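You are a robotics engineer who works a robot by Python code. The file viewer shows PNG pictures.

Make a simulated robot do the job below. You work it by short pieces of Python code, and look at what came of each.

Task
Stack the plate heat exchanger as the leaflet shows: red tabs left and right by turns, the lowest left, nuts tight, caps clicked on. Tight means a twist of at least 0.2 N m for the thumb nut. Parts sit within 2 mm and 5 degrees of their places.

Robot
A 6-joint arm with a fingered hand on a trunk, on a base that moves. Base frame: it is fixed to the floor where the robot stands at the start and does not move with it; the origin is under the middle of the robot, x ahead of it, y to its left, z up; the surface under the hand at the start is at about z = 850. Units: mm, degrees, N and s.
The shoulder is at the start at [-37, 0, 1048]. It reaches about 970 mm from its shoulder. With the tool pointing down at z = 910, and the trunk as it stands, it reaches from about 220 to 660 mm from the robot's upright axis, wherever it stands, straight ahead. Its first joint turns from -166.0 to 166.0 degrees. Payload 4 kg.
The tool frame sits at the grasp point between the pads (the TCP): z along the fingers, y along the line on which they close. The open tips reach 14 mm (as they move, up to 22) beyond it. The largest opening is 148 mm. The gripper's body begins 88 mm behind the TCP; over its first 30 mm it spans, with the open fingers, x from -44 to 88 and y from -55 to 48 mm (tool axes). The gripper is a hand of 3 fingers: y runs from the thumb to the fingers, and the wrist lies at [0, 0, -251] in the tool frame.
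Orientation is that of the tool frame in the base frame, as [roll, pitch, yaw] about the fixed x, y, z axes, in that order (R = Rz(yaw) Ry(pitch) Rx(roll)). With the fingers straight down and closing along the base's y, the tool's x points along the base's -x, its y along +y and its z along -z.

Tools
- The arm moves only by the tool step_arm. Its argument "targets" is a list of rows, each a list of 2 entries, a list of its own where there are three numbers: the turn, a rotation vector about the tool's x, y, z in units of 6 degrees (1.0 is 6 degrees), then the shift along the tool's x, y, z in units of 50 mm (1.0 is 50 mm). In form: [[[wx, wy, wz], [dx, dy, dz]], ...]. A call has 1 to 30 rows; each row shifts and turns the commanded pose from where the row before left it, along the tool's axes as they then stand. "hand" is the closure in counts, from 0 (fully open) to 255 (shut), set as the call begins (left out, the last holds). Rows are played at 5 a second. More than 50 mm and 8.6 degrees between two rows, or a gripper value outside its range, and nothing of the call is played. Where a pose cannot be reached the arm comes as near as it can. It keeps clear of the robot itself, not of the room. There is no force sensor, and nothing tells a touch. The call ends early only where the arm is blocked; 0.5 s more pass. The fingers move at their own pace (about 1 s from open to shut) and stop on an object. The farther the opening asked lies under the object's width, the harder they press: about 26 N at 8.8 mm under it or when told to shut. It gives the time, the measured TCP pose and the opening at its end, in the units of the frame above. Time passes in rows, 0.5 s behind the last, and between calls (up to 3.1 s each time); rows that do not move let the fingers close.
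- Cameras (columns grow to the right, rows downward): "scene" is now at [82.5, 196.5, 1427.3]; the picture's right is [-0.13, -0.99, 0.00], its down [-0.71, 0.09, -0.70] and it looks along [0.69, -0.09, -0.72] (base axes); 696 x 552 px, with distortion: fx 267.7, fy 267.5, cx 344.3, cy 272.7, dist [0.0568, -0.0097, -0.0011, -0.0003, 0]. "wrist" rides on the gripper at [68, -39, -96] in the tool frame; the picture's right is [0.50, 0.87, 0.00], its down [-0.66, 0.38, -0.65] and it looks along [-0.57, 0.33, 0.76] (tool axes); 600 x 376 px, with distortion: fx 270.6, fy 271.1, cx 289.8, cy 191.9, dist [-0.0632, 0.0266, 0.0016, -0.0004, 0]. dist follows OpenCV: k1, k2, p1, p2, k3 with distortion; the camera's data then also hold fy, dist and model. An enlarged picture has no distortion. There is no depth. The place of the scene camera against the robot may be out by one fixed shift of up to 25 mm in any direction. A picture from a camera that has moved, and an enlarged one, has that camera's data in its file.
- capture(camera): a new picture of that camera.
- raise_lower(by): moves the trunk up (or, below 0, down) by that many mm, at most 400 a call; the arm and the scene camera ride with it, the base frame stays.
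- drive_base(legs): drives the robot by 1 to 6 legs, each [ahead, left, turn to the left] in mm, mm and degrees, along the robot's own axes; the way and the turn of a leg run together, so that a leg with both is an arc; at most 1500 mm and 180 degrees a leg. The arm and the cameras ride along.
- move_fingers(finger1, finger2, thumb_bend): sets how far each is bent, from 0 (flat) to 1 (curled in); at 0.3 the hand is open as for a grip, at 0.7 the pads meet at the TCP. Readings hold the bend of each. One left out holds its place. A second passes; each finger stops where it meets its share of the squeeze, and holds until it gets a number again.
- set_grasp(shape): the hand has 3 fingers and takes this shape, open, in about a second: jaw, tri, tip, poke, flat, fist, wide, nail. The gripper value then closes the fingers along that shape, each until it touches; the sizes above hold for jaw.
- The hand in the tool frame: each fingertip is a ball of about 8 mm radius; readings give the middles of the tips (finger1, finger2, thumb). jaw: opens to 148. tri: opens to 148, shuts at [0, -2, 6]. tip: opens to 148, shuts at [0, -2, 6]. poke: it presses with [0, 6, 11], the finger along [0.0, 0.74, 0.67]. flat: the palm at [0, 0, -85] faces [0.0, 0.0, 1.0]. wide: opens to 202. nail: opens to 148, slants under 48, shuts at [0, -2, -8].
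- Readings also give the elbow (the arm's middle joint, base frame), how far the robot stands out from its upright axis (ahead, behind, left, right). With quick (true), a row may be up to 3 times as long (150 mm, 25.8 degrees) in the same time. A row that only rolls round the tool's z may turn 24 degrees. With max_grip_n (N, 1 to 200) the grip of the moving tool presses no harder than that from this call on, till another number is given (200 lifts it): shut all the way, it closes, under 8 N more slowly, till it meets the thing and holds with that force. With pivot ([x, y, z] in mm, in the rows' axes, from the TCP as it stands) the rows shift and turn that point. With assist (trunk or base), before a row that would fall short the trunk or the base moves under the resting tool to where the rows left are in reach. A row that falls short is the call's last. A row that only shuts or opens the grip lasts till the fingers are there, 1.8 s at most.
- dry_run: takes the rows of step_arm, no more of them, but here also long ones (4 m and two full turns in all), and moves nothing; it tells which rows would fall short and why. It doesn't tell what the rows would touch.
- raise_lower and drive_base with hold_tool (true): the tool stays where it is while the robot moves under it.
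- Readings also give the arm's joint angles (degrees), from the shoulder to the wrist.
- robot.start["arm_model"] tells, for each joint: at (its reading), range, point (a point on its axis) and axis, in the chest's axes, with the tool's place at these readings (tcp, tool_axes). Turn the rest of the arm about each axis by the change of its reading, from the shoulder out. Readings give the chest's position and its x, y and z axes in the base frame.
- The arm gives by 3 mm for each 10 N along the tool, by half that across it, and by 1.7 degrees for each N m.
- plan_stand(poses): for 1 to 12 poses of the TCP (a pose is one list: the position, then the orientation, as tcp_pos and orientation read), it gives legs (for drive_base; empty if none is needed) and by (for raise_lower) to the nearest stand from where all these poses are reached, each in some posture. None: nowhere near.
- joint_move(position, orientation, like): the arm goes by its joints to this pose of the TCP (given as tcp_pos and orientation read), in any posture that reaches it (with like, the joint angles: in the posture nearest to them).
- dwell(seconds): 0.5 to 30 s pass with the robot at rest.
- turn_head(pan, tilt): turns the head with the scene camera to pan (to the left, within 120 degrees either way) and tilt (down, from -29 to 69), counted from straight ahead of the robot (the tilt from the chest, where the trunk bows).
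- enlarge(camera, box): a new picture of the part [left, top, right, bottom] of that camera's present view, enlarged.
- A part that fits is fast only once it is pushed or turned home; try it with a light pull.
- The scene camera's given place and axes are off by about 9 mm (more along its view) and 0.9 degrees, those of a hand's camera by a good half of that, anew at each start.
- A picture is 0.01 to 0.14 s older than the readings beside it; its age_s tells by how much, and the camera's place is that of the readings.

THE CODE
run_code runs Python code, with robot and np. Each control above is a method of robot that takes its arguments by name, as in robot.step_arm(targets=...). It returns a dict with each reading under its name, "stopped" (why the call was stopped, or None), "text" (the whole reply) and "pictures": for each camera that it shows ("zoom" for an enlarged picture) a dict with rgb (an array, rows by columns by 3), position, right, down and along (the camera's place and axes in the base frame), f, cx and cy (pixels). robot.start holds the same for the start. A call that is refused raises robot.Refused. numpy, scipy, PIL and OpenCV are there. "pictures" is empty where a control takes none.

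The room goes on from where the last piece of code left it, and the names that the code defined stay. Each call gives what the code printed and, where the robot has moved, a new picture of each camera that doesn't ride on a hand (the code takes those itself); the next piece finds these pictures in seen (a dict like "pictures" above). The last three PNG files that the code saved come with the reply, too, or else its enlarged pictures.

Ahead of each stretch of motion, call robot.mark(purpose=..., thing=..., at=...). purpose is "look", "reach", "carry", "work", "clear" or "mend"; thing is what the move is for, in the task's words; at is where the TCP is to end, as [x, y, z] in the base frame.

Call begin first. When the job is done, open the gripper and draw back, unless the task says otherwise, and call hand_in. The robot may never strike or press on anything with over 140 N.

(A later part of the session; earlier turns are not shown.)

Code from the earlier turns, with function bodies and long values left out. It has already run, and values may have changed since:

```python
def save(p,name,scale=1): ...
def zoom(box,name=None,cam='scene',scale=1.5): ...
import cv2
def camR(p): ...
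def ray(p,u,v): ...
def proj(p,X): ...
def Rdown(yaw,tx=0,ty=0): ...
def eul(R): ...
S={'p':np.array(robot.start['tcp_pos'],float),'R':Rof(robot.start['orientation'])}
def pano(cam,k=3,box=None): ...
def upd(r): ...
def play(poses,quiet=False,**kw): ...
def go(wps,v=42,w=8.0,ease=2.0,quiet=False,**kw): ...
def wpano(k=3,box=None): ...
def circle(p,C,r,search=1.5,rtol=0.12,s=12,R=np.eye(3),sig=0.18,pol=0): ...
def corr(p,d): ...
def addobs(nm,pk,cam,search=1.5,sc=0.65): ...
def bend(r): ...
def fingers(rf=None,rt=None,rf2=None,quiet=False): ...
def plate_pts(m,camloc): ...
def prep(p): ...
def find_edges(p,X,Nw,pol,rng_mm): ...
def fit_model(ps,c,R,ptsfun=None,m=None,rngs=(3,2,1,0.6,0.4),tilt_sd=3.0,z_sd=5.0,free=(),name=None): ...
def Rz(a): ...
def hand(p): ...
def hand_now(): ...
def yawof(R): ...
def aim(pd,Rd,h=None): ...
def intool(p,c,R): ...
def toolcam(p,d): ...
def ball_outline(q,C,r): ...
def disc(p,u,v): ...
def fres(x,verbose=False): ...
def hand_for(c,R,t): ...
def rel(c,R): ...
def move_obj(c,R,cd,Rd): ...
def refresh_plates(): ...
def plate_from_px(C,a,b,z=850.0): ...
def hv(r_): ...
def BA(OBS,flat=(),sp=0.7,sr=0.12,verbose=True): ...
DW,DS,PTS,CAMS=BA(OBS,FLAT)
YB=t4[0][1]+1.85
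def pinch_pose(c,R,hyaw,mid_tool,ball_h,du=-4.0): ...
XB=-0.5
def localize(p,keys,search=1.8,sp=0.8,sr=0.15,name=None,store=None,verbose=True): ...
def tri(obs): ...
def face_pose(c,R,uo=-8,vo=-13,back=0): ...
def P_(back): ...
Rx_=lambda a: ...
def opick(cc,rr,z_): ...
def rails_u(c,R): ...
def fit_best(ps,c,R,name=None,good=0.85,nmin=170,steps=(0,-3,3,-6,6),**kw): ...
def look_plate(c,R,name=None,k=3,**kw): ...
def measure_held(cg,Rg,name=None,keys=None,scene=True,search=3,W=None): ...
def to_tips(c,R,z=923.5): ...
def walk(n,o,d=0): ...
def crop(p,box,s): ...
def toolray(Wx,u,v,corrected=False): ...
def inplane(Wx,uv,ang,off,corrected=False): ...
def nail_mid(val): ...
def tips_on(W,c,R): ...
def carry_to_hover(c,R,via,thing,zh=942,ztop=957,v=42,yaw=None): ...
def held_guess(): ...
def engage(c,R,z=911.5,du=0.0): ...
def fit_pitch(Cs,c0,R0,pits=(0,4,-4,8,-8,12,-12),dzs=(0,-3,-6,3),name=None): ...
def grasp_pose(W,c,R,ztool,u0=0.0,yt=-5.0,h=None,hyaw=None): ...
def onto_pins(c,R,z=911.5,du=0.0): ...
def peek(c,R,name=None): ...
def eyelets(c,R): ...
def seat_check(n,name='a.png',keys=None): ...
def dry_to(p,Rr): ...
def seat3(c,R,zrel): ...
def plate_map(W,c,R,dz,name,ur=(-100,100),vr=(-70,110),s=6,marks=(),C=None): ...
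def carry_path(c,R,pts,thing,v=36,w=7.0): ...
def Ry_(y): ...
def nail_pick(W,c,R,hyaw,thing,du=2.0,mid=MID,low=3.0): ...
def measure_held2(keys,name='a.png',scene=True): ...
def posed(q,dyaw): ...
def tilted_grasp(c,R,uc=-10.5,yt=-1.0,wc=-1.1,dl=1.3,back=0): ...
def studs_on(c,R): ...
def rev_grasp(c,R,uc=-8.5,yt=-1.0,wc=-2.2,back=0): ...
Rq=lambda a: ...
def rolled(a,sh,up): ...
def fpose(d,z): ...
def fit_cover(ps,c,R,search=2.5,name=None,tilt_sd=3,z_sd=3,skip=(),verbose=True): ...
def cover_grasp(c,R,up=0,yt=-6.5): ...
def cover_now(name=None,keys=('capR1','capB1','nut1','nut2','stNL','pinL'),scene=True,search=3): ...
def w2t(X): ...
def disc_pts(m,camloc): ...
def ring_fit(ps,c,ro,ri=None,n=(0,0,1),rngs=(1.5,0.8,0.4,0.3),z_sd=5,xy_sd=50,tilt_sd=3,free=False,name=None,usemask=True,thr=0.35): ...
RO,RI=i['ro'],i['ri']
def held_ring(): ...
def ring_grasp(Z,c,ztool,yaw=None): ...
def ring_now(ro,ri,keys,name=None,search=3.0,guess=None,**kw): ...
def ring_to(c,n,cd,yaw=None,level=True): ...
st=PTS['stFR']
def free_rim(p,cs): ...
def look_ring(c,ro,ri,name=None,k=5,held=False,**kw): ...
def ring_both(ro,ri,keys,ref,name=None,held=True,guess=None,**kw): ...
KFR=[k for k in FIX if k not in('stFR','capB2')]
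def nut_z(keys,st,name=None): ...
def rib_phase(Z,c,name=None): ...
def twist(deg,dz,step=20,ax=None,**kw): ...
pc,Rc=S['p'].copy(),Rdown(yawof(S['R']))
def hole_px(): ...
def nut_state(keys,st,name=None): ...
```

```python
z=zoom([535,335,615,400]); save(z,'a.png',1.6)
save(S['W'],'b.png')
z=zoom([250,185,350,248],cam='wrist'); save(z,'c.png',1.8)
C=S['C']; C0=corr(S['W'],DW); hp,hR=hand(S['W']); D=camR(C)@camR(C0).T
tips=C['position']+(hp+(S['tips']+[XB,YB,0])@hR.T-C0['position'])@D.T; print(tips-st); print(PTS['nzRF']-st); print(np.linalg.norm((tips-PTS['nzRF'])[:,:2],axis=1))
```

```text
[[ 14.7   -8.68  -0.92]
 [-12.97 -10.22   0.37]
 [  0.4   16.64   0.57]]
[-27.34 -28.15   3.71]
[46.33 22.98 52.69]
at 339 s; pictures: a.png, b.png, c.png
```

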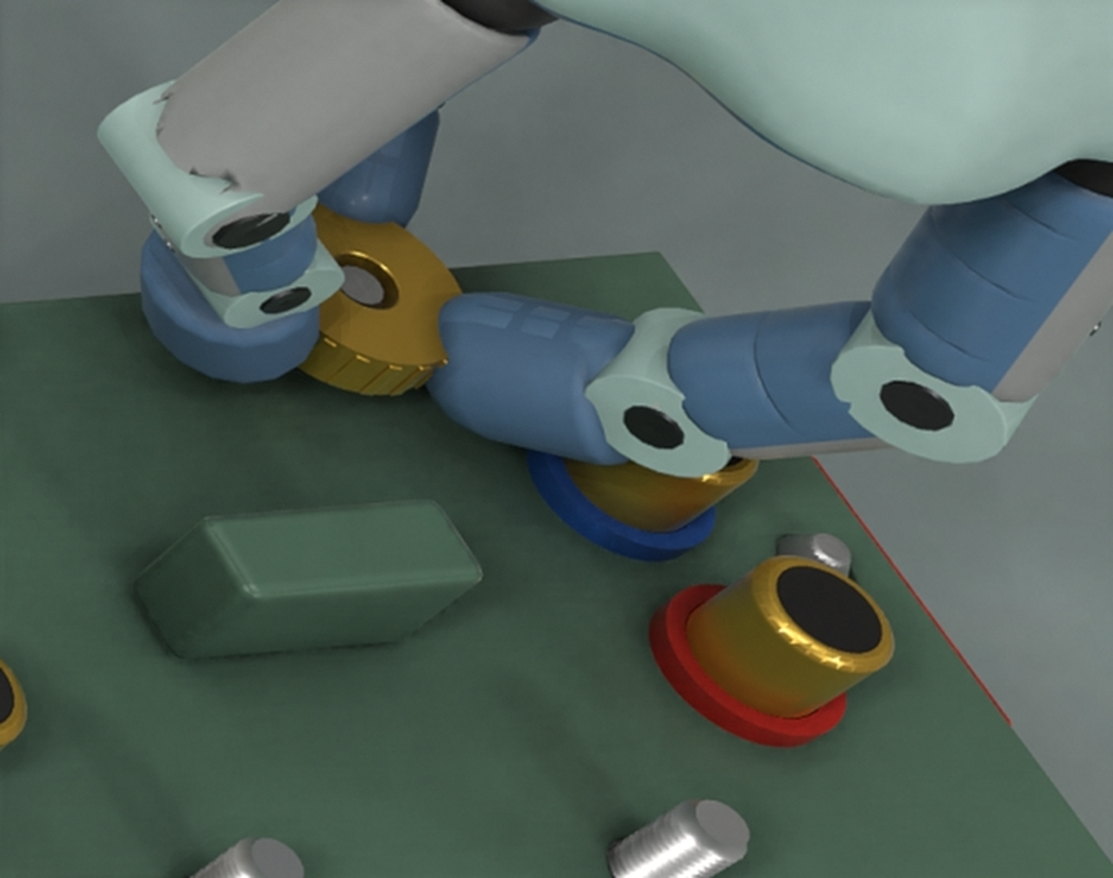

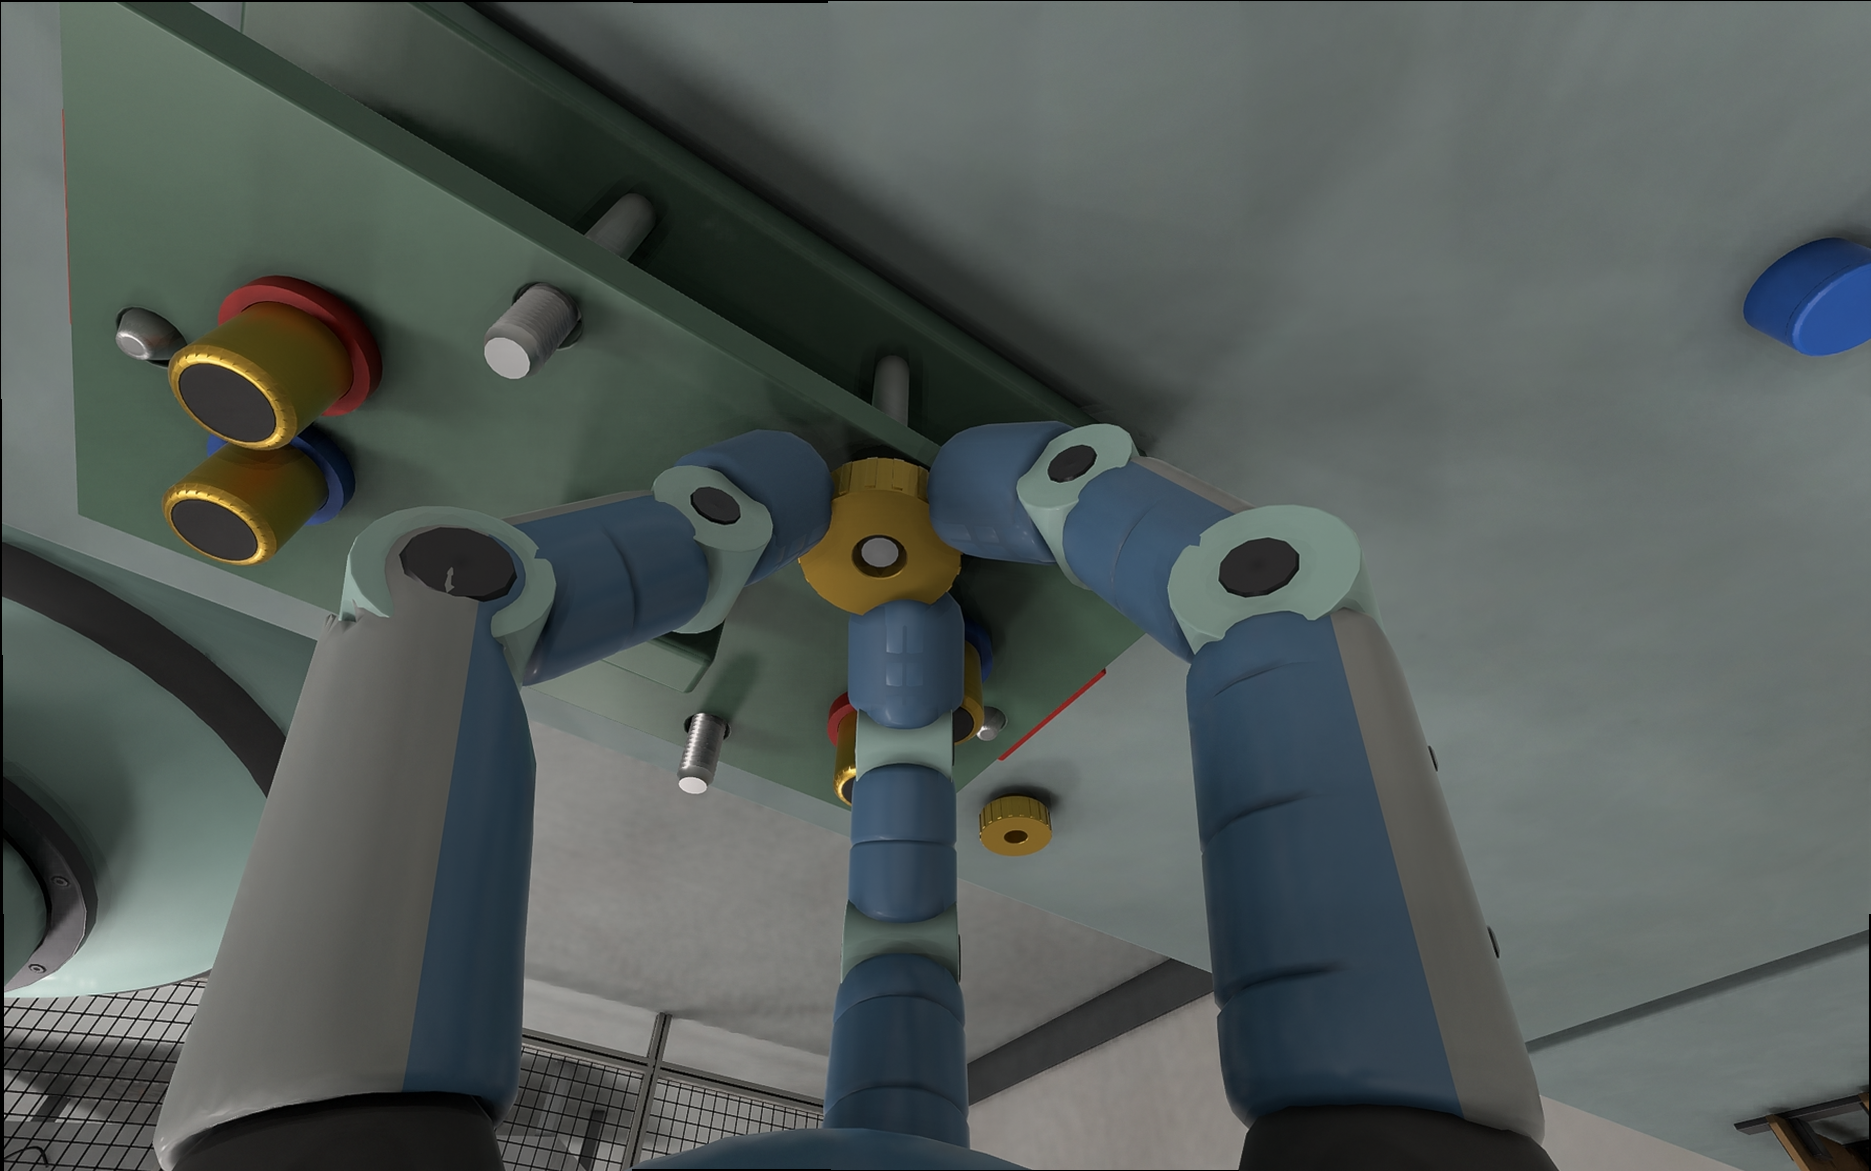

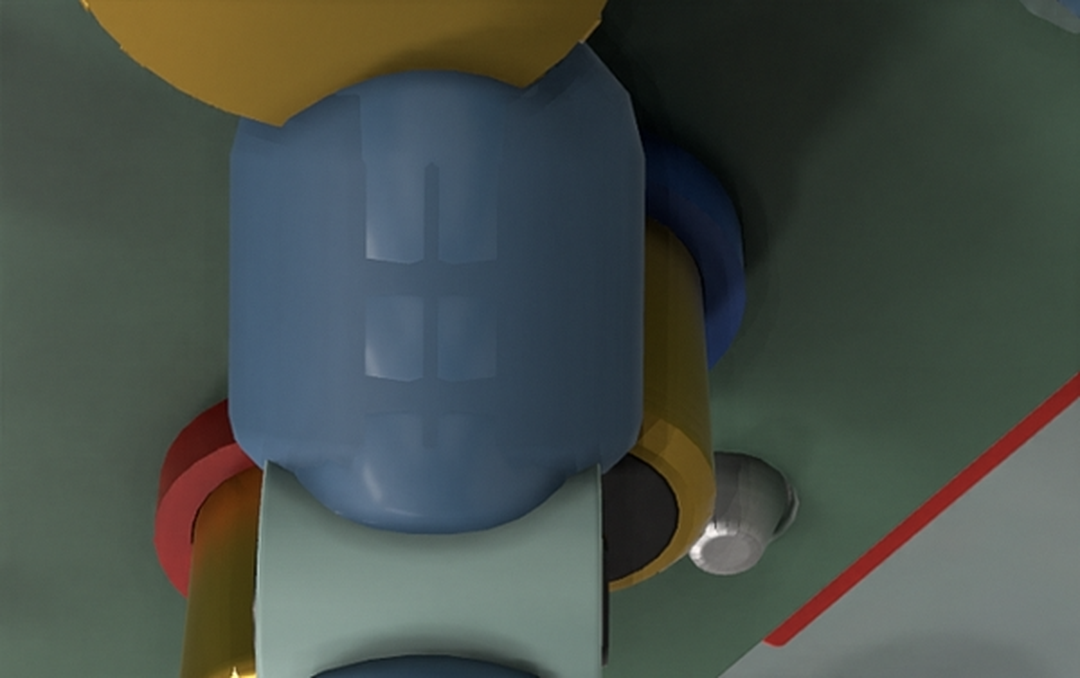

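```python
def stud_gauge(st):
    """height of the nut's top over the stud's tip, from both circles in one picture (nut taken to be on the stud's axis)"""
    Z=S['Z']; C=corr(Z,DW); hp,hR=hand(Z); X=hp+hR@S['tn'][0]
    uv,Y,rr,vis,sc=circle(C,X,RI,search=0.8,rtol=0.0); best=None
    for dz in np.arange(-4,5.1,1.0):
        r=circle(C,Y+[0,0,dz],2.97,search=0.6,rtol=0.0,pol=-1)
        if best is None or r[4]>best[4]: best=r
    o,d=ray(C,*best[0]); s=((Y-o)[:2]@d[:2])/(d[:2]@d[:2]); Q=o+s*d; return Y[2]-Q[2],np.linalg.norm((Q-Y)[:2]),best[4]
print(stud_gauge(st))
for k in range(2):
    twist(-58,0,step=15); c,n=nut_state(KFR,st,'ab'[k]+'.png'); print('  gauge',stud_gauge(st))
```

```text
(np.float64(1.076718902760149), np.float64(0.06970033906235053), np.float64(1.6127919889163855))
time_s: 340.3 | tcp_pos: [441.2, 81.5, 934.4] | orientation: [-179.6, 1.0, -57.6] | gripper_width: 22.3 | bend: [0.66, 0.66, 0.63] | fingertips: [[13.8, 6.7, 5.6], [-13.2, 10.0, 5.7], [-0.5, -20.3, 6.0]] | joint angles: [41.7, 6.1, 0.0, 121.1, 10.4, 46.3, 99.0] | robot x, y, heading: [170.1, 329.8, -0.1] | stopped: None
   err [ 0.64 -1.3   2.94] [-0.23 -0.43 -0.39]
  ring [441.08  84.15 930.5 ] tilt [-0.25 -0.47] 58 81 in tool [-2.3  -1.78  3.67] [ 0.7  -0.13] radii [15.34 16.56 20.31] z [5.6 5.7 6. ]
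  loc [-0.42 -1.84 -0.7   0.04 -0.05 -0.1 ] {'stNL': 0.4, 'stNR': 0.8, 'pinR': 14.7, 'nzLN': 3.8, 'nzRF': 0.2, 'nzRN': 0.6, 'capR1': 15.0, 'nut2': 21.1}
  true [443.03  83.72 929.77] tilt [-0.34 -0.54]
  wrist [-0.71 -0.61  0.25]  both [-0.52 -0.68  0.42] tilt [-1.17 -0.73] 98 161
  NUT top over stud 0.42  off [-0.52 -0.68]  yaw cmd -58.0 read -57.6  ribs -8.9 (0.22)  cmd z 931.46 hand z 933.45 hole [-1.43 -2.16]
  gauge (np.float64(0.9518354845938575), np.float64(0.016351833250443083), np.float64(1.9326540238396355))
time_s: 341.6 | tcp_pos: [440.8, 84.3, 933.4] | orientation: [-179.3, 0.0, -115.9] | gripper_width: 21.6 | bend: [0.68, 0.64, 0.63] | fingertips: [[15.5, -0.7, 3.5], [-17.5, 8.3, 5.7], [-0.7, -17.8, 4.9]] | joint angles: [41.4, 5.1, 0.0, 122.4, 10.0, 44.4, 157.8] | robot x, y, heading: [170.1, 329.8, -0.1] | stopped: None
   err [ 2.13 -0.49  1.94] [ 0.08  0.58 -0.1 ]
  ring [441.32  85.14 929.58] tilt [-0.29 -0.13] 62 81 in tool [-3.3  -0.01  3.97] [-0.31  0.5 ] radii [15.52 19.37 17.81] z [3.5 5.7 4.9]
  loc [-2.04 -0.84 -0.32 -0.17 -0.04 -0.02] {'stNR': 10.0, 'pinL': 5.8, 'pinR': 1.2, 'nzLN': 0.4, 'nzRF': 0.3, 'nzRN': 1.3, 'capR1': 0.3}
  true [443.5   84.74 929.56] tilt [-0.33 -0.3 ]
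  wrist [-0.25  0.41  0.04]  both [-0.22 -0.11  0.7 ] tilt [-0.2   0.35] 103 158
  NUT top over stud 0.70  off [-0.22 -0.11]  yaw cmd -116.0 read -115.9  ribs -0.3 (0.17)  cmd z 931.46 hand z 933.29 hole [-2.14 -0.52]
  gauge (np.float64(0.7429753700020001), np.float64(0.11118531981441533), np.float64(1.7243099536206623))
at 342 s; pictures: scene, a.png, b.png
```

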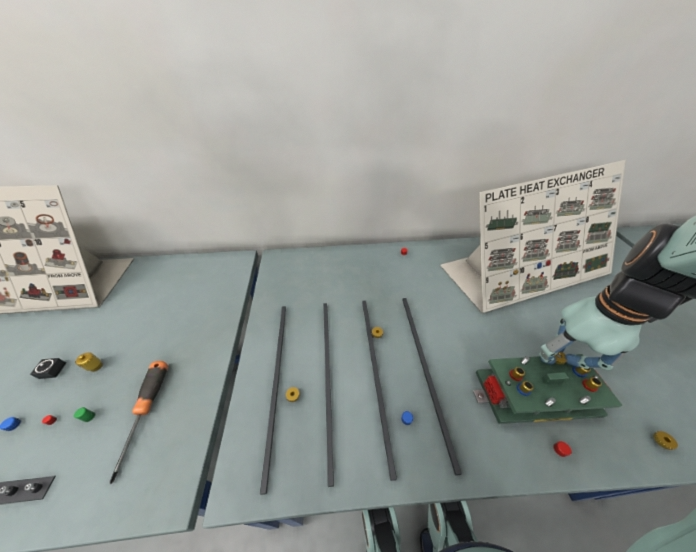

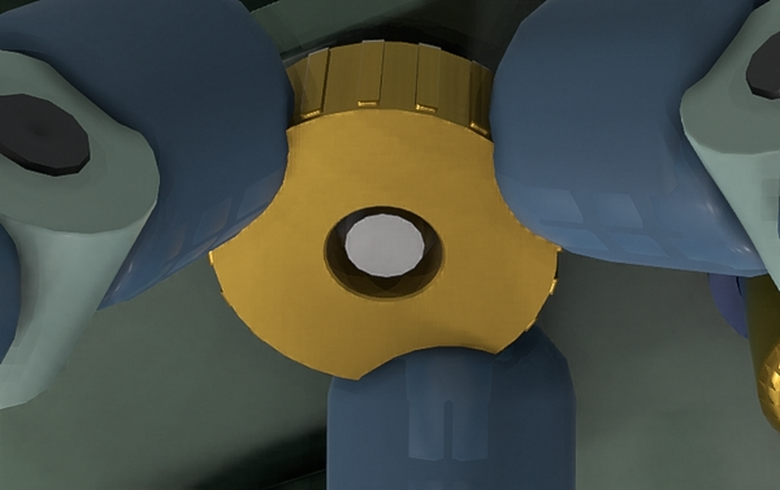

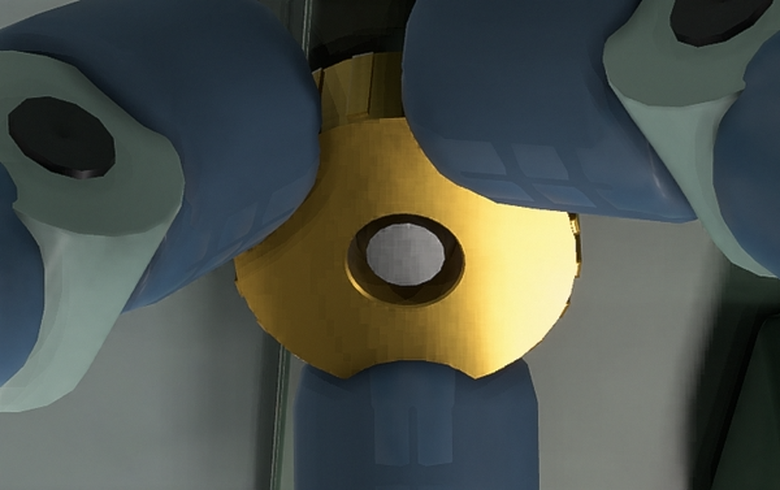

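```python
p0=S['p'].copy()
play([(p0+[0,0,1.5],Rdown(-104)),(p0+[0,0,3],Rdown(-94)),(p0+[0,0,9],Rdown(-90)),(p0+[0,0,17],Rdown(-86))],hand=hv(22.5),quick=True,max_grip_n=200)
ax=np.array([442.3,85.0]); ztop=st[2]+0.7
ys=np.linspace(-86,212,14)[1:]; p1=S['p'].copy(); pe=np.r_[ax,ztop+17.5]
play([(p1+(pe-p1)*min(1,(k+1)/4),Rdown(y)) for k,y in enumerate(ys)],hand=hv(16),quick=True)
def hand_true(keys):
    W=wpano(3); C0=corr(W,DW); C=localize(C0,keys,search=3.5,sp=1.5,sr=0.2); hp,hR=hand(W); D=camR(C)@camR(C0).T
    S['W']=W; S['C']=C; return C['position']+D@(hp+hR@[XB,YB,0]-C0['position']),D@hR
hp,hR=hand_true(KFR); print('hand-stud',hp-st,'hand-cmd',hp-S['p'],eul(hR)); save(S['W'],'a.png')
```

```text
time_s: 342.9 | tcp_pos: [438.9, 84.4, 950.4] | orientation: [-179.9, -0.1, -86.1] | gripper_width: 29.1 | bend: [0.64, 0.62, 0.62] | fingertips: [[18.9, 5.3, 5.2], [-20.9, 9.8, 6.4], [-0.3, -20.6, 5.4]] | joint angles: [41.4, 3.8, 0.0, 121.2, 9.1, 47.6, 128.8] | robot x, y, heading: [170.1, 329.8, -0.1] | stopped: None
   err [ 0.23 -0.39  1.94] [0.1 0.1 0.1]
time_s: 346.1 | tcp_pos: [443.5, 84.3, 947.7] | orientation: [-179.8, 0.2, -148.1] | gripper_width: 16.5 | bend: [0.66, 0.66, 0.65] | fingertips: [[13.0, 7.5, 4.6], [-14.1, 7.5, 6.3], [-0.3, -16.3, 6.2]] | joint angles: [41.1, 4.1, 0.0, 120.8, 9.3, 47.3, -168.9] | robot x, y, heading: [170.1, 329.8, -0.1] | stopped: None
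   err [ 1.2  -0.7  -0.02] [ 0.2 -0.2  0.1]
  loc [-0.75 -1.34  0.09  0.04  0.12 -0.01] {'stFL': 0.8, 'stNL': 0.4, 'stNR': 0.3, 'pinR': 0.3, 'nzLF': 0.9, 'nzRF': 5.3, 'nzRN': 6.1, 'capR1': 0.1}
hand-stud [ 1.   -1.3  18.74] hand-cmd [ 2.44 -1.97  0.54] [-179.77    0.13 -148.04]
at 346 s; pictures: scene, a.png
```

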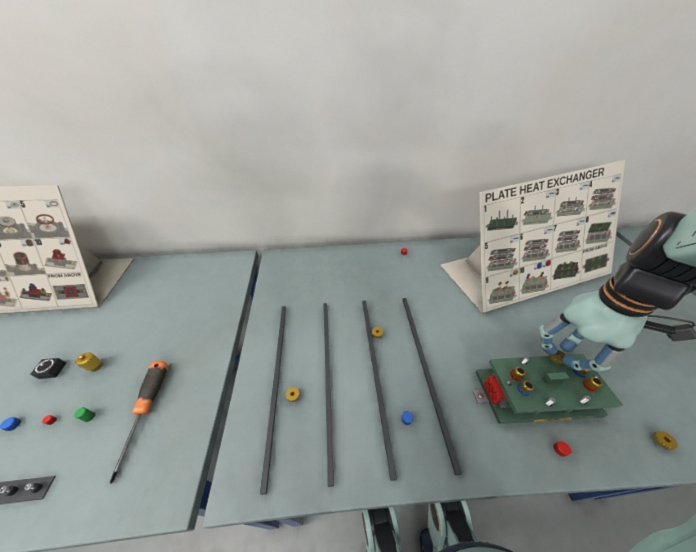

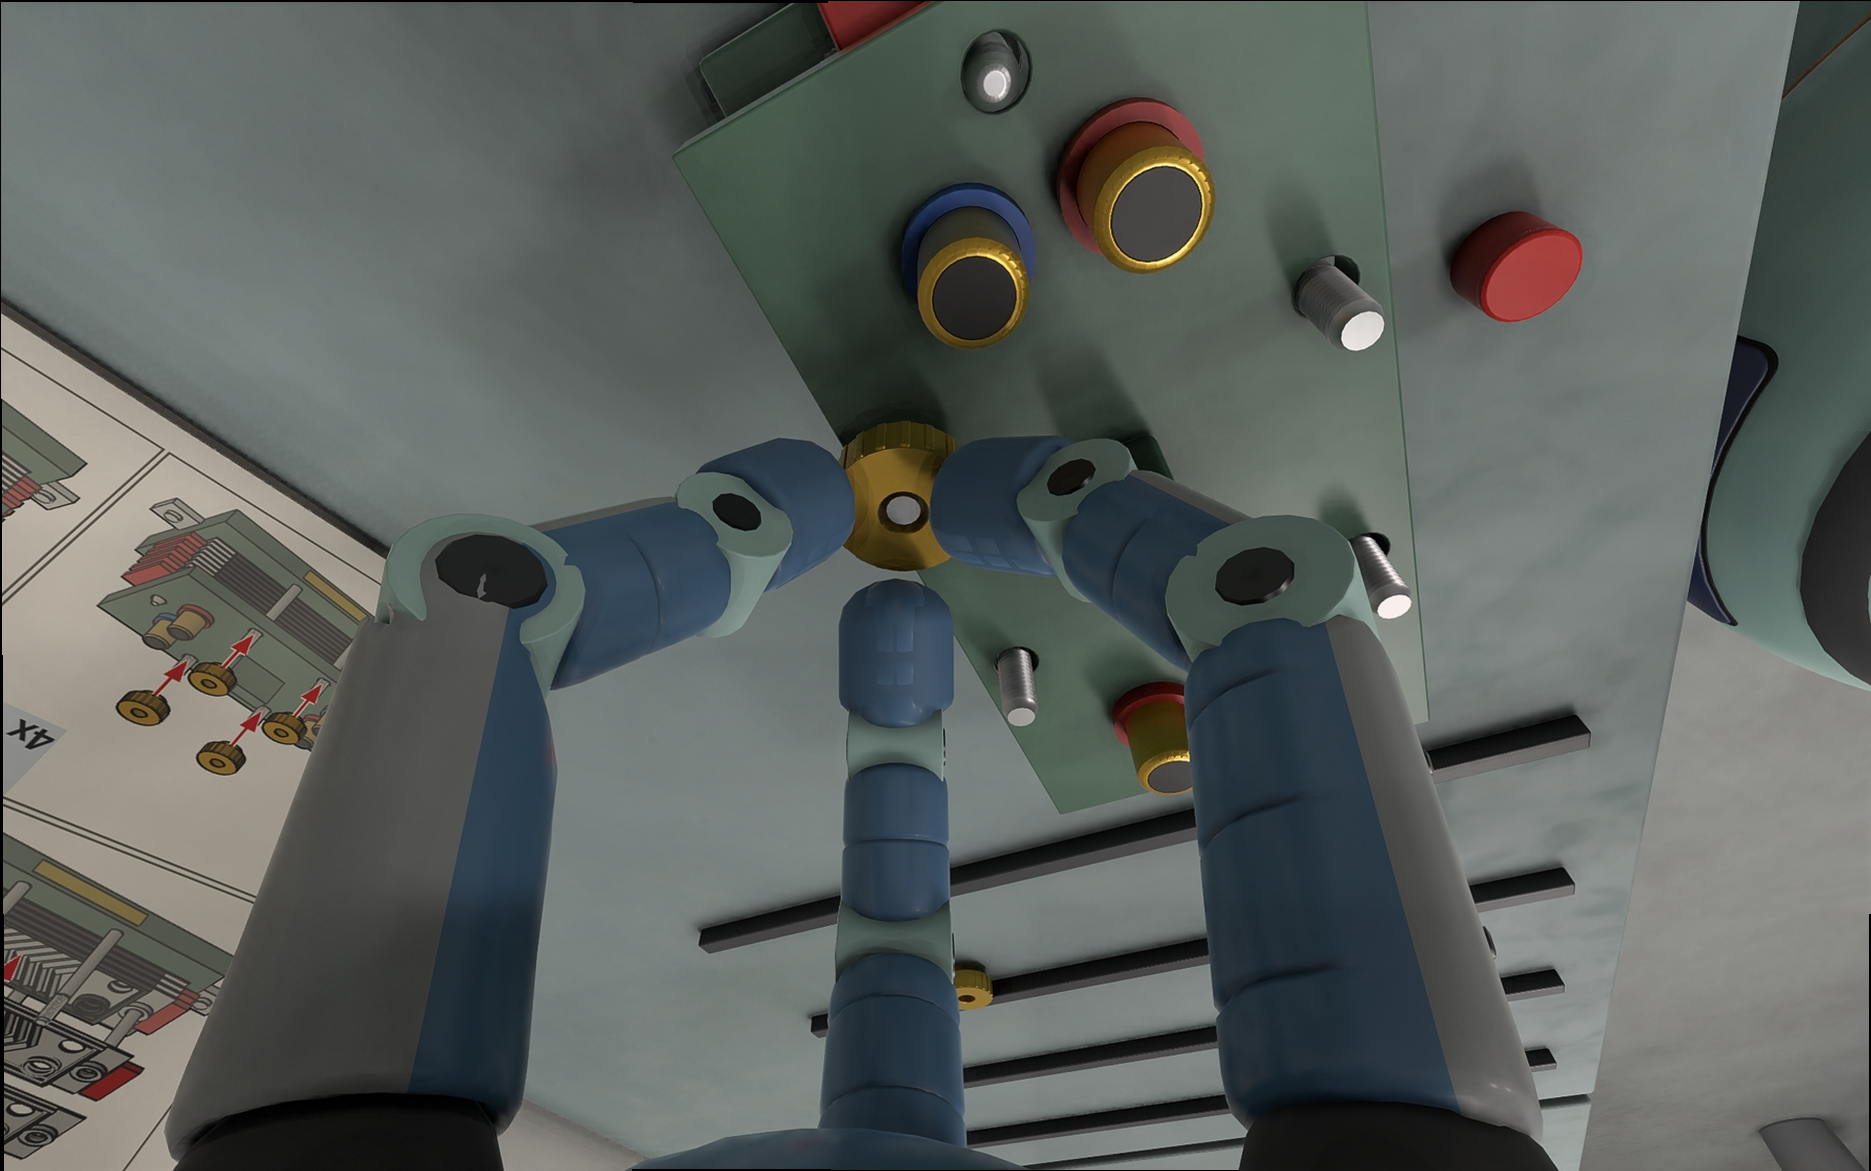

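```python
def gauge(st,g0,name=None,verbose=True):
    """nut top over the stud's tip from one enlarged hand-camera picture; also where the stud is in the hand"""
    p0=robot.capture(camera='wrist')['pictures']['wrist']; uv=proj(corr(p0,DW),st); w,h=100,376/6
    Z=zoom([uv[0]-w/2,uv[1]-h/2,uv[0]+w/2,uv[1]+h/2],cam='wrist'); C=corr(Z,DW); S['Z']=Z; hp,hR=hand(Z)
    uv,Y,rr,v1,s1=circle(C,st,2.97,search=4.5,rtol=0.0,pol=-1); uv,Y,rr,v1,s1=circle(C,Y,2.97,search=0.5,rtol=0.0,pol=-1)
    best=None
    for g in np.arange(g0-2.5,g0+1.6,0.25):
        cc_,nn,i=ring_fit([C],Y+[0,0,g],RO,RI,rngs=(0.35,),z_sd=0.5,xy_sd=0.05,tilt_sd=0.05,keep=lambda p,cs:(lambda a:abs(a)<22)((np.degrees(np.arctan2((cs@hR)[:,1],(cs@hR)[:,0]))+210)%360-180))
        if best is None or i['inl']>best[2]['inl']: best=(cc_,nn,i)
    cc_,nn,i=ring_fit([C],np.r_[Y[:2],best[0][2]],RO,RI,rngs=(0.3,0.2),z_sd=1,xy_sd=0.01,tilt_sd=0.05,name=name,keep=lambda p,cs:(lambda a:abs(a)<22)((np.degrees(np.arctan2((cs@hR)[:,1],(cs@hR)[:,0]))+210)%360-180))
    g=cc_[2]-Y[2]; S['nutc']=cc_
    if verbose: print('  gauge %.2f (%d/%d, stud %.1f)  stud in tool %s  radii %s z %s'%(g,i['inl'],i['n'],s1,(hR.T@(Y-hp)-[XB,YB,0]).round(1),np.linalg.norm(S['tips'][:,:2],axis=1).round(1),S['tips'][:,2]))
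    return g
g=gauge(st,0.7,'a.png')
ax=S['p'][:2]-(hp-st)[:2]; dzc=(hp-S['p'])[2]
def rim_stroke(ax,ztop,y0,y1,press=3.0,pitch=1.25,dz=0.0,step=22):
    z0=ztop+13.4-press-dz; n=int(np.ceil(abs(y1-y0)/step)); ps=[(np.r_[ax,(S['p'][2]+z0)/2],Rdown(y0)),(np.r_[ax,z0],Rdown(y0))]
    ps+=[(np.r_[ax,z0-pitch*abs(y-y0)/360],Rdown(y)) for y in np.linspace(y0,y1,n+1)[1:]]
    return ps
robot.mark(purpose='work',thing='first thumb nut',at=[444,84,940])
play(rim_stroke(ax,st[2]+g,212,-118,dz=dzc),quick=True)
g=gauge(st,g-1.1,'b.png'); hp,hR=hand_true(['stFL','stNL','stNR','pinR','pinL','capR1','capB1','nut2','nzLN','nzLF']); print('hand-stud',hp-st,'hand-cmd',hp-S['p'],eul(hR)); save(S['W'],'c.png')
```

```text
gauge 0.77 (35/59, stud 1.7)  stud in tool [-0.6  2.1 19.7]  radii [15.  16.  16.3] z [4.6 6.3 6.2]
time_s: 349.9 | tcp_pos: [443.9, 85.4, 943.3] | orientation: [-179.8, -0.2, -117.9] | gripper_width: 17.3 | bend: [0.66, 0.66, 0.65] | fingertips: [[13.9, 8.1, 5.6], [-14.3, 7.4, 4.7], [-0.3, -16.3, 6.2]] | joint angles: [40.7, 4.5, 0.0, 121.1, 8.9, 46.5, 161.3] | robot x, y, heading: [170.1, 329.7, -0.1] | stopped: None
   err [ 2.6 -0.9  4.3] [ 0.2  0.2 -0.1]
  gauge -0.29 (30/58, stud 2.0)  stud in tool [ 0.3  2.2 14.7]  radii [16.1 16.1 16.3] z [5.6 4.7 6.2]
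  loc [ 0.99 -1.27  0.3   0.08  0.06 -0.02] {'stFL': 25.9, 'stNR': 44.8, 'pinR': 24.2, 'pinL': 7.8, 'capR1': 26.6, 'nzLN': 2.2, 'nzLF': 0.1}
hand-stud [-0.09  0.9  13.52] hand-cmd [ 2.35 -1.07  4.04] [-179.73   -0.35 -117.84]
at 350 s; pictures: scene, a.png, b.png, c.png
```

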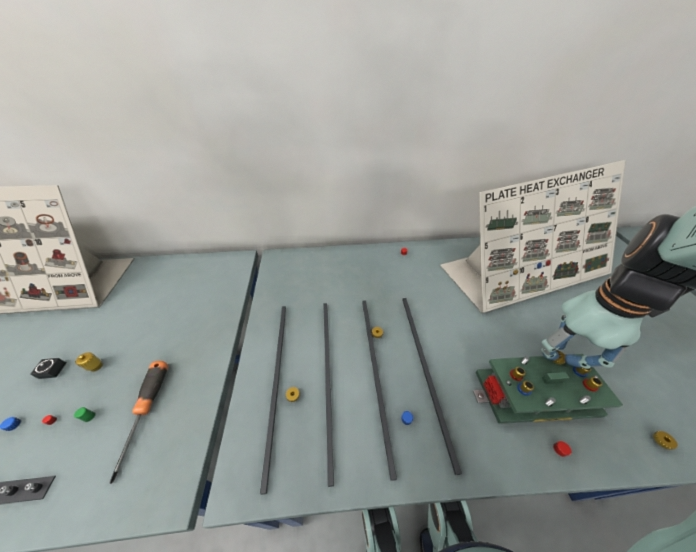

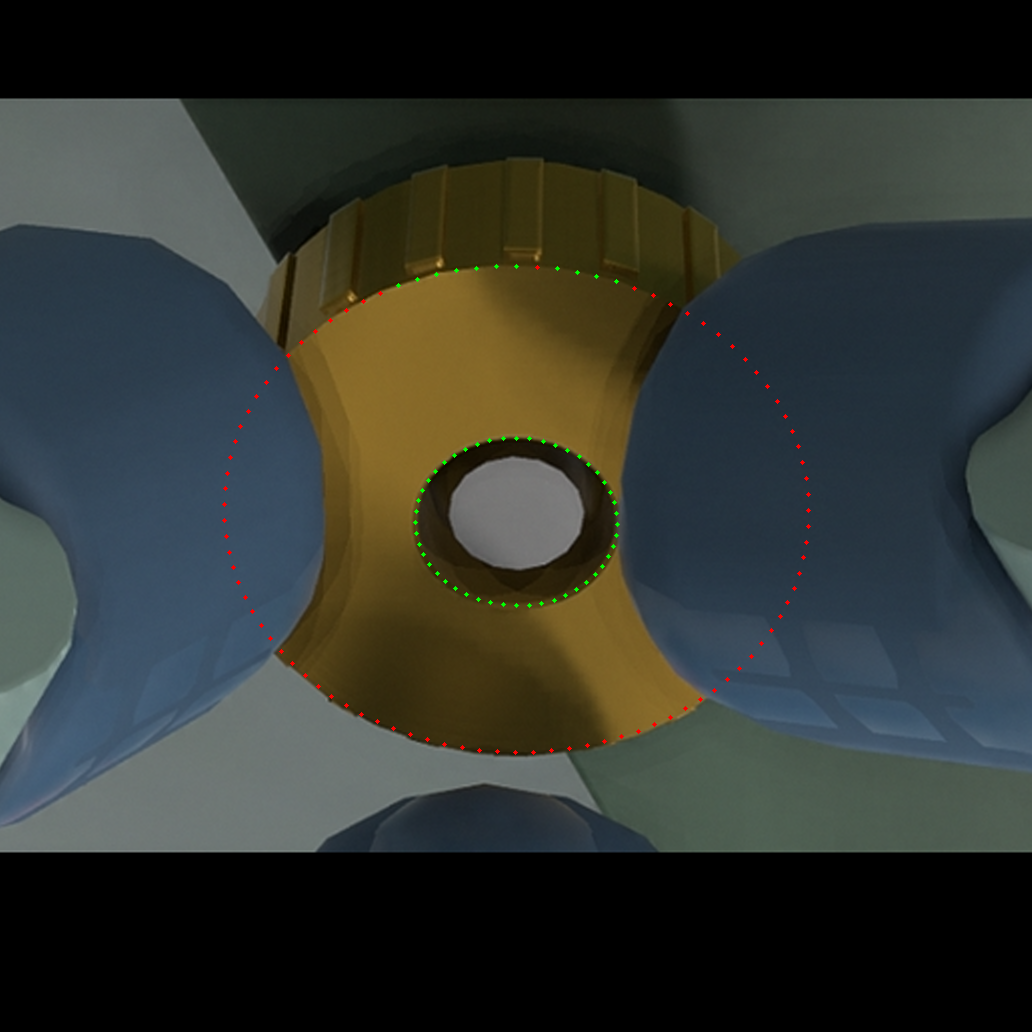

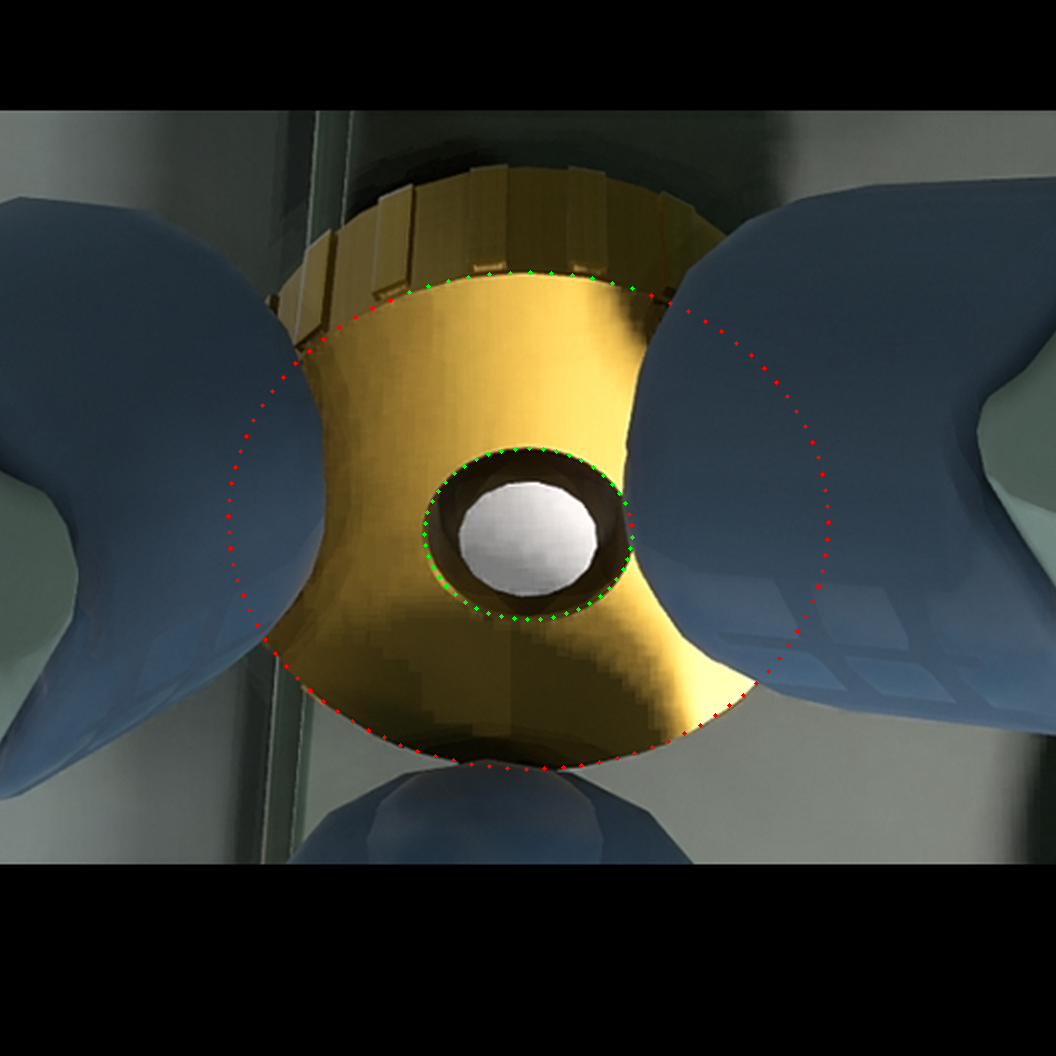

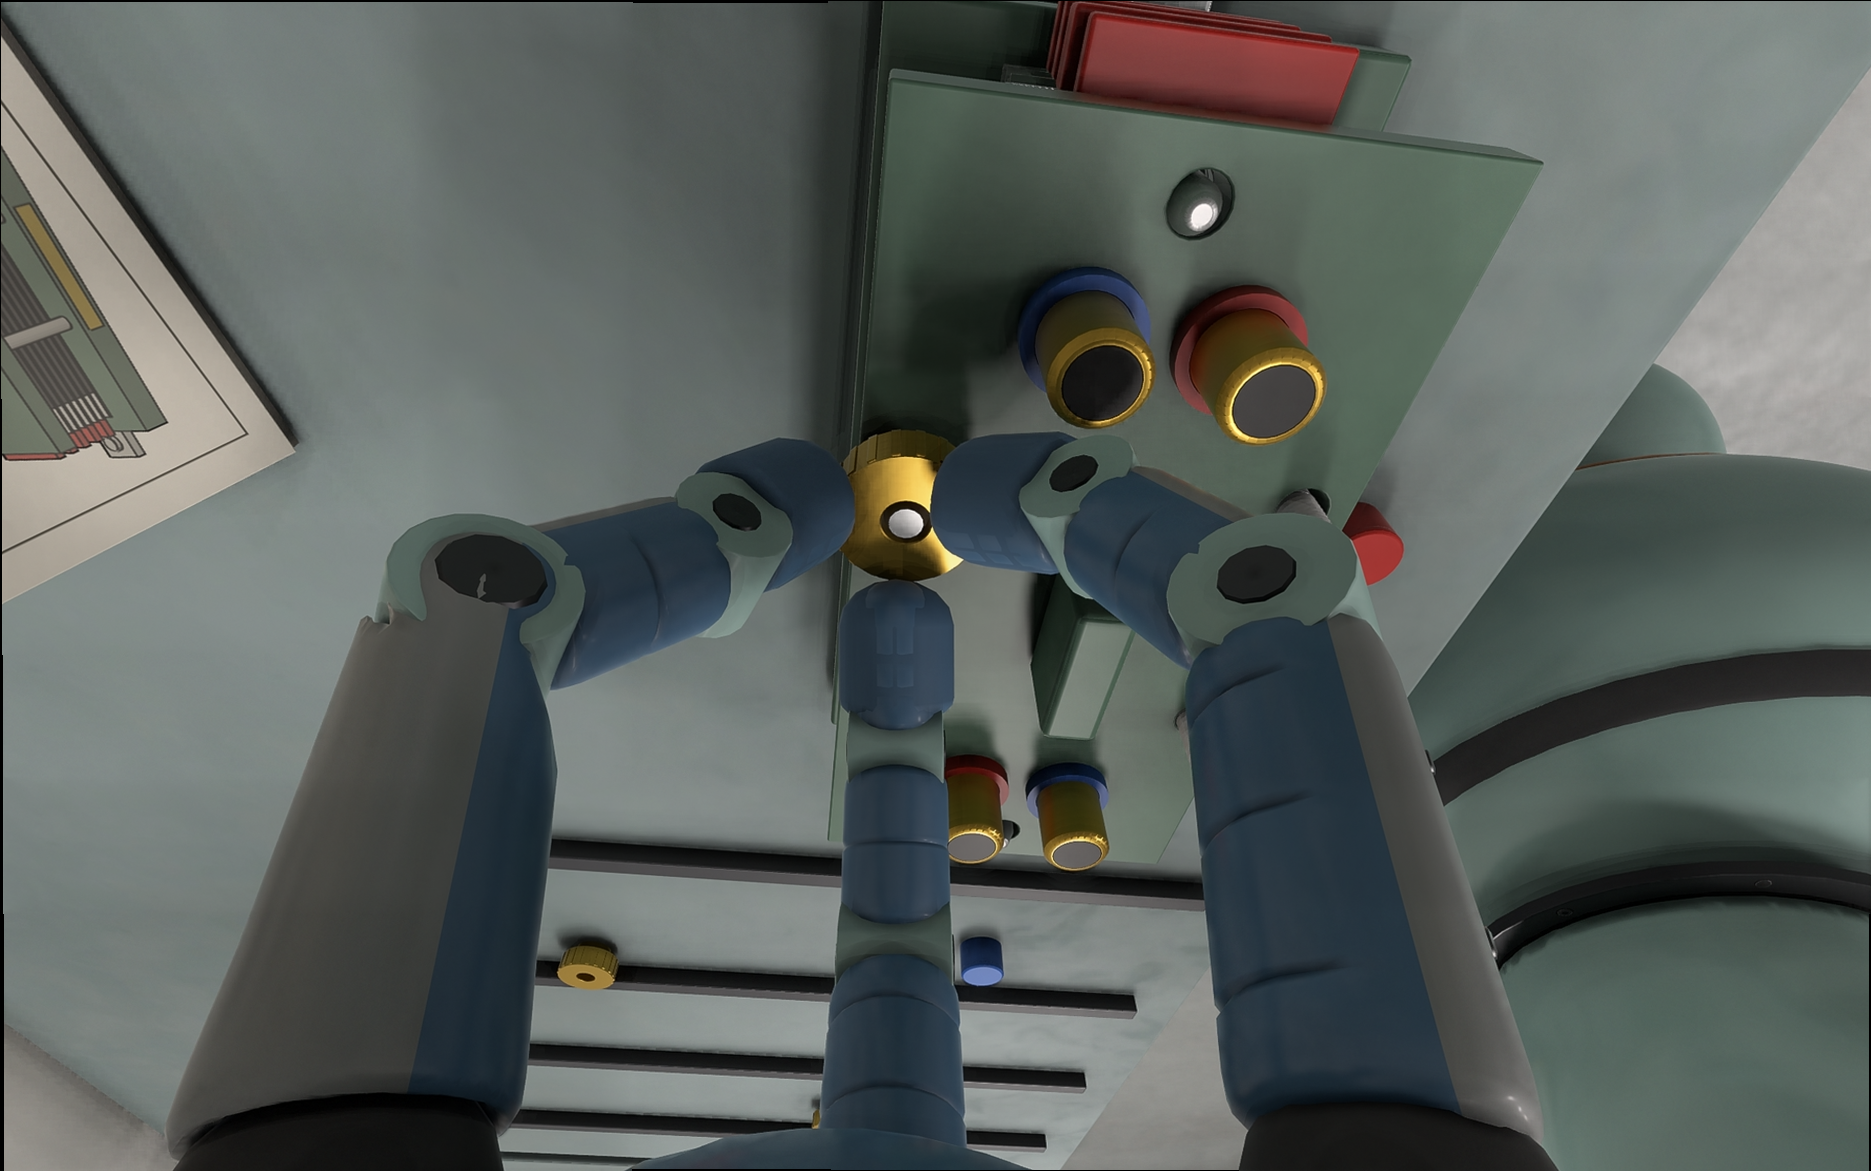

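```python
def rim_cycle(ax,ztop,y1=-118,y0=212,press=2.4,pitch=1.25,dz=0.0):
    """lift off the rim, wind back to y0, press, turn to y1"""
    ya=S['yaw']; zt=ztop+13.8-dz; ps=[]
    if abs(ya-y0)>1:
        ps=[(np.r_[ax,zt+2.8],Rdown(ya))]; n=int(np.ceil((y0-ya)/25.4))
        ps+=[(np.r_[ax,zt+(3.8 if k<n-1 else 2.8)],Rdown(y)) for k,y in enumerate(np.linspace(ya,y0,n+1)[1:])]
    n=int(np.ceil((y0-y1)/23.6)); ps+=[(np.r_[ax,zt-press],Rdown(y0))]
    ps+=[(np.r_[ax,zt-press-pitch*(y0-y)/360],Rdown(y)) for y in np.linspace(y0,y1,n+1)[1:]]
    r=play(ps,quick=True,quiet=True); S['yaw']=y1; print('  t',r['time_s'],'err',(S['mp']-S['p']).round(1),'j7',r['joint angles'][-1],r['stopped']); return r
S['yaw']=-118
ax=ax+[-0.4,0.0]
for k in range(2):
    rim_cycle(ax,st[2]+g,dz=dzc); g=gauge(st,g-1.1,'ab'[k]+'.png')
```

```text
t 356.2 err [ 1.6 -2.3  0.9] j7 161.1 None
  gauge -1.23 (41/60, stud 1.9)  stud in tool [-0.3  0.5 11.1]  radii [14.9 15.7 16.3] z [5.  6.6 6.2]
  t 362.5 err [ 1.4 -0.4  1.3] j7 160.5 None
  gauge -2.30 (37/59, stud 1.7)  stud in tool [-0.1  0.6 10.5]  radii [16.4 16.3 16.3] z [5.1 5.6 6.2]
at 362 s; pictures: scene, a.png, b.png
```

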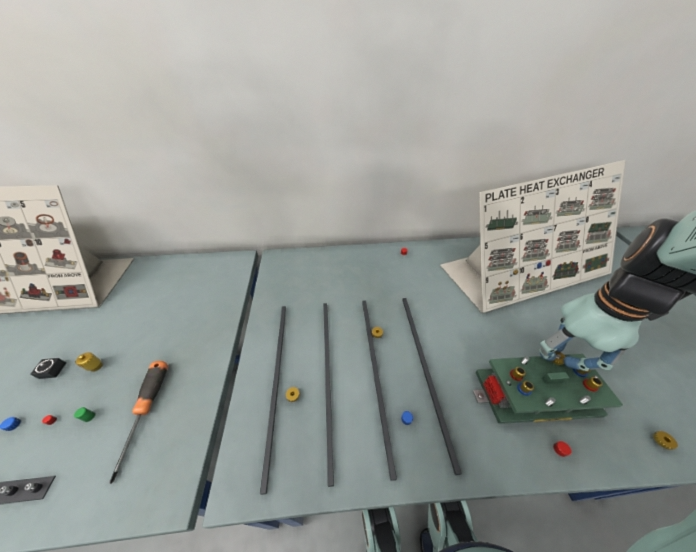

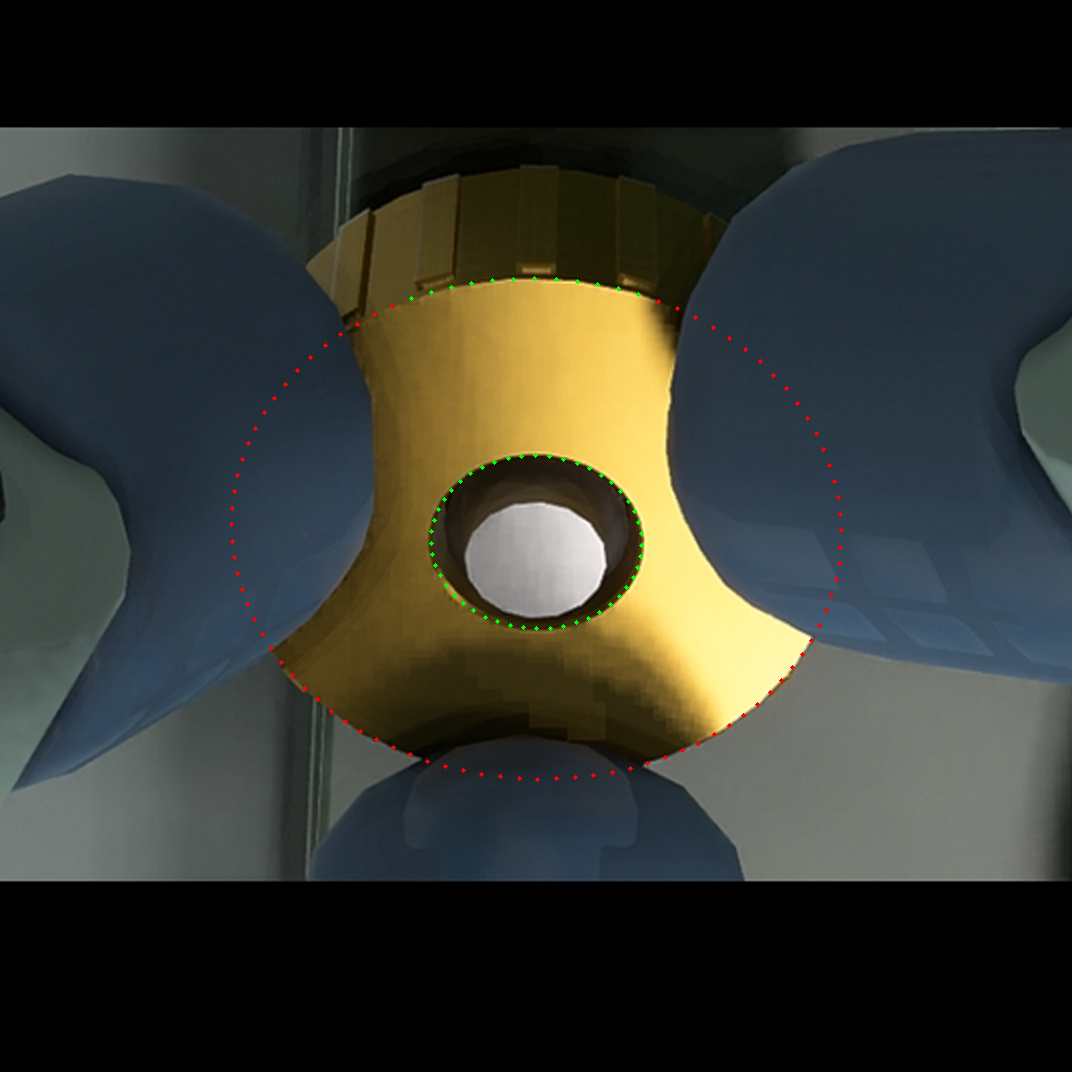

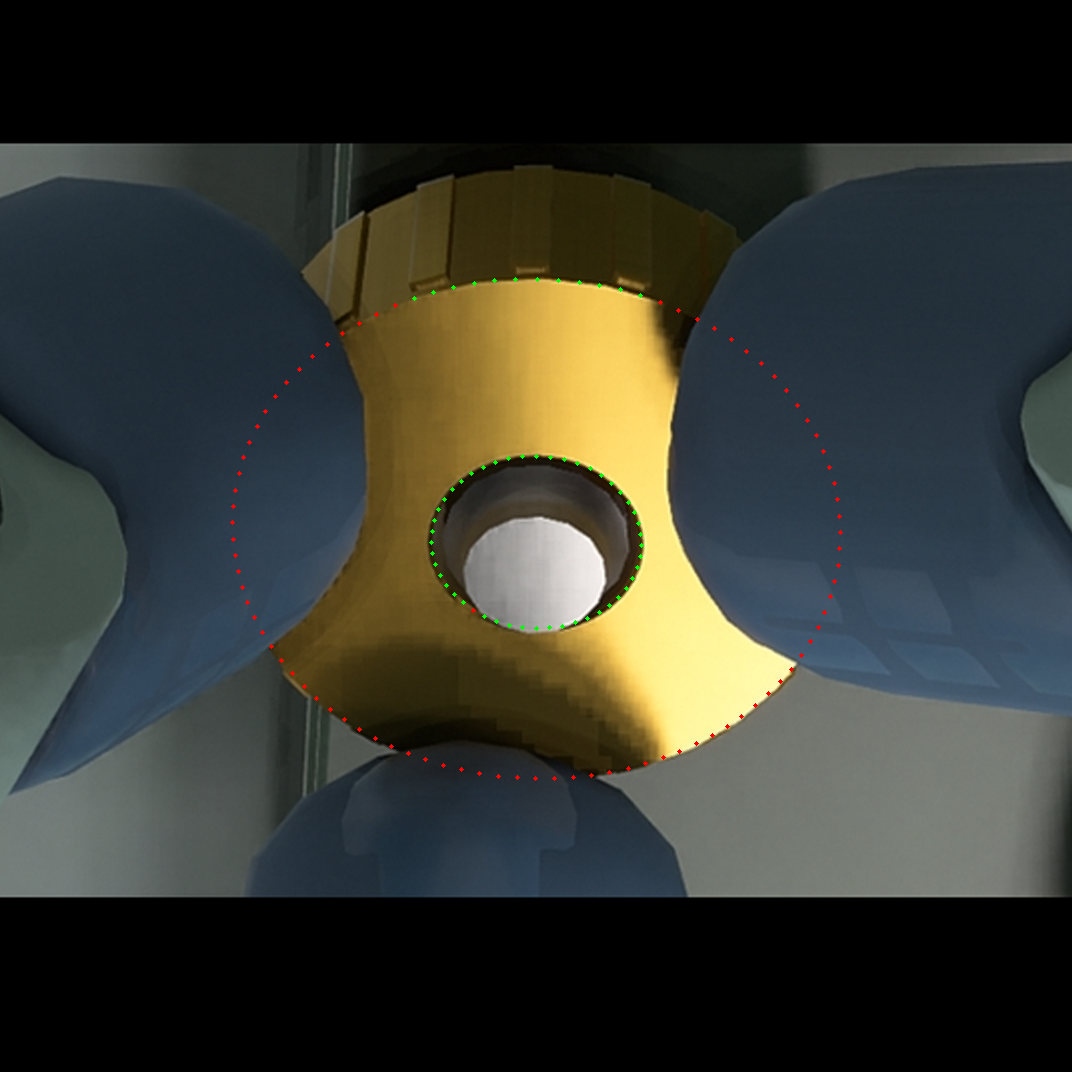

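```python
rim_cycle(ax,st[2]+g,dz=dzc,press=2.6); g=gauge(st,g-1.0,'a.png')
Sp=pano('scene',6,[490,320,626,425]); save(Sp,'b.png',1.6)
```

```text
t 368.8 err [ 1.5 -1.6  2.3] j7 160.5 None
  gauge -2.87 (34/52, stud 1.6)  stud in tool [-1.4  0.7  9.7]  radii [14.9 15.9 16.3] z [4.9 6.8 6.2]
at 369 s; pictures: scene, a.png, b.png
```

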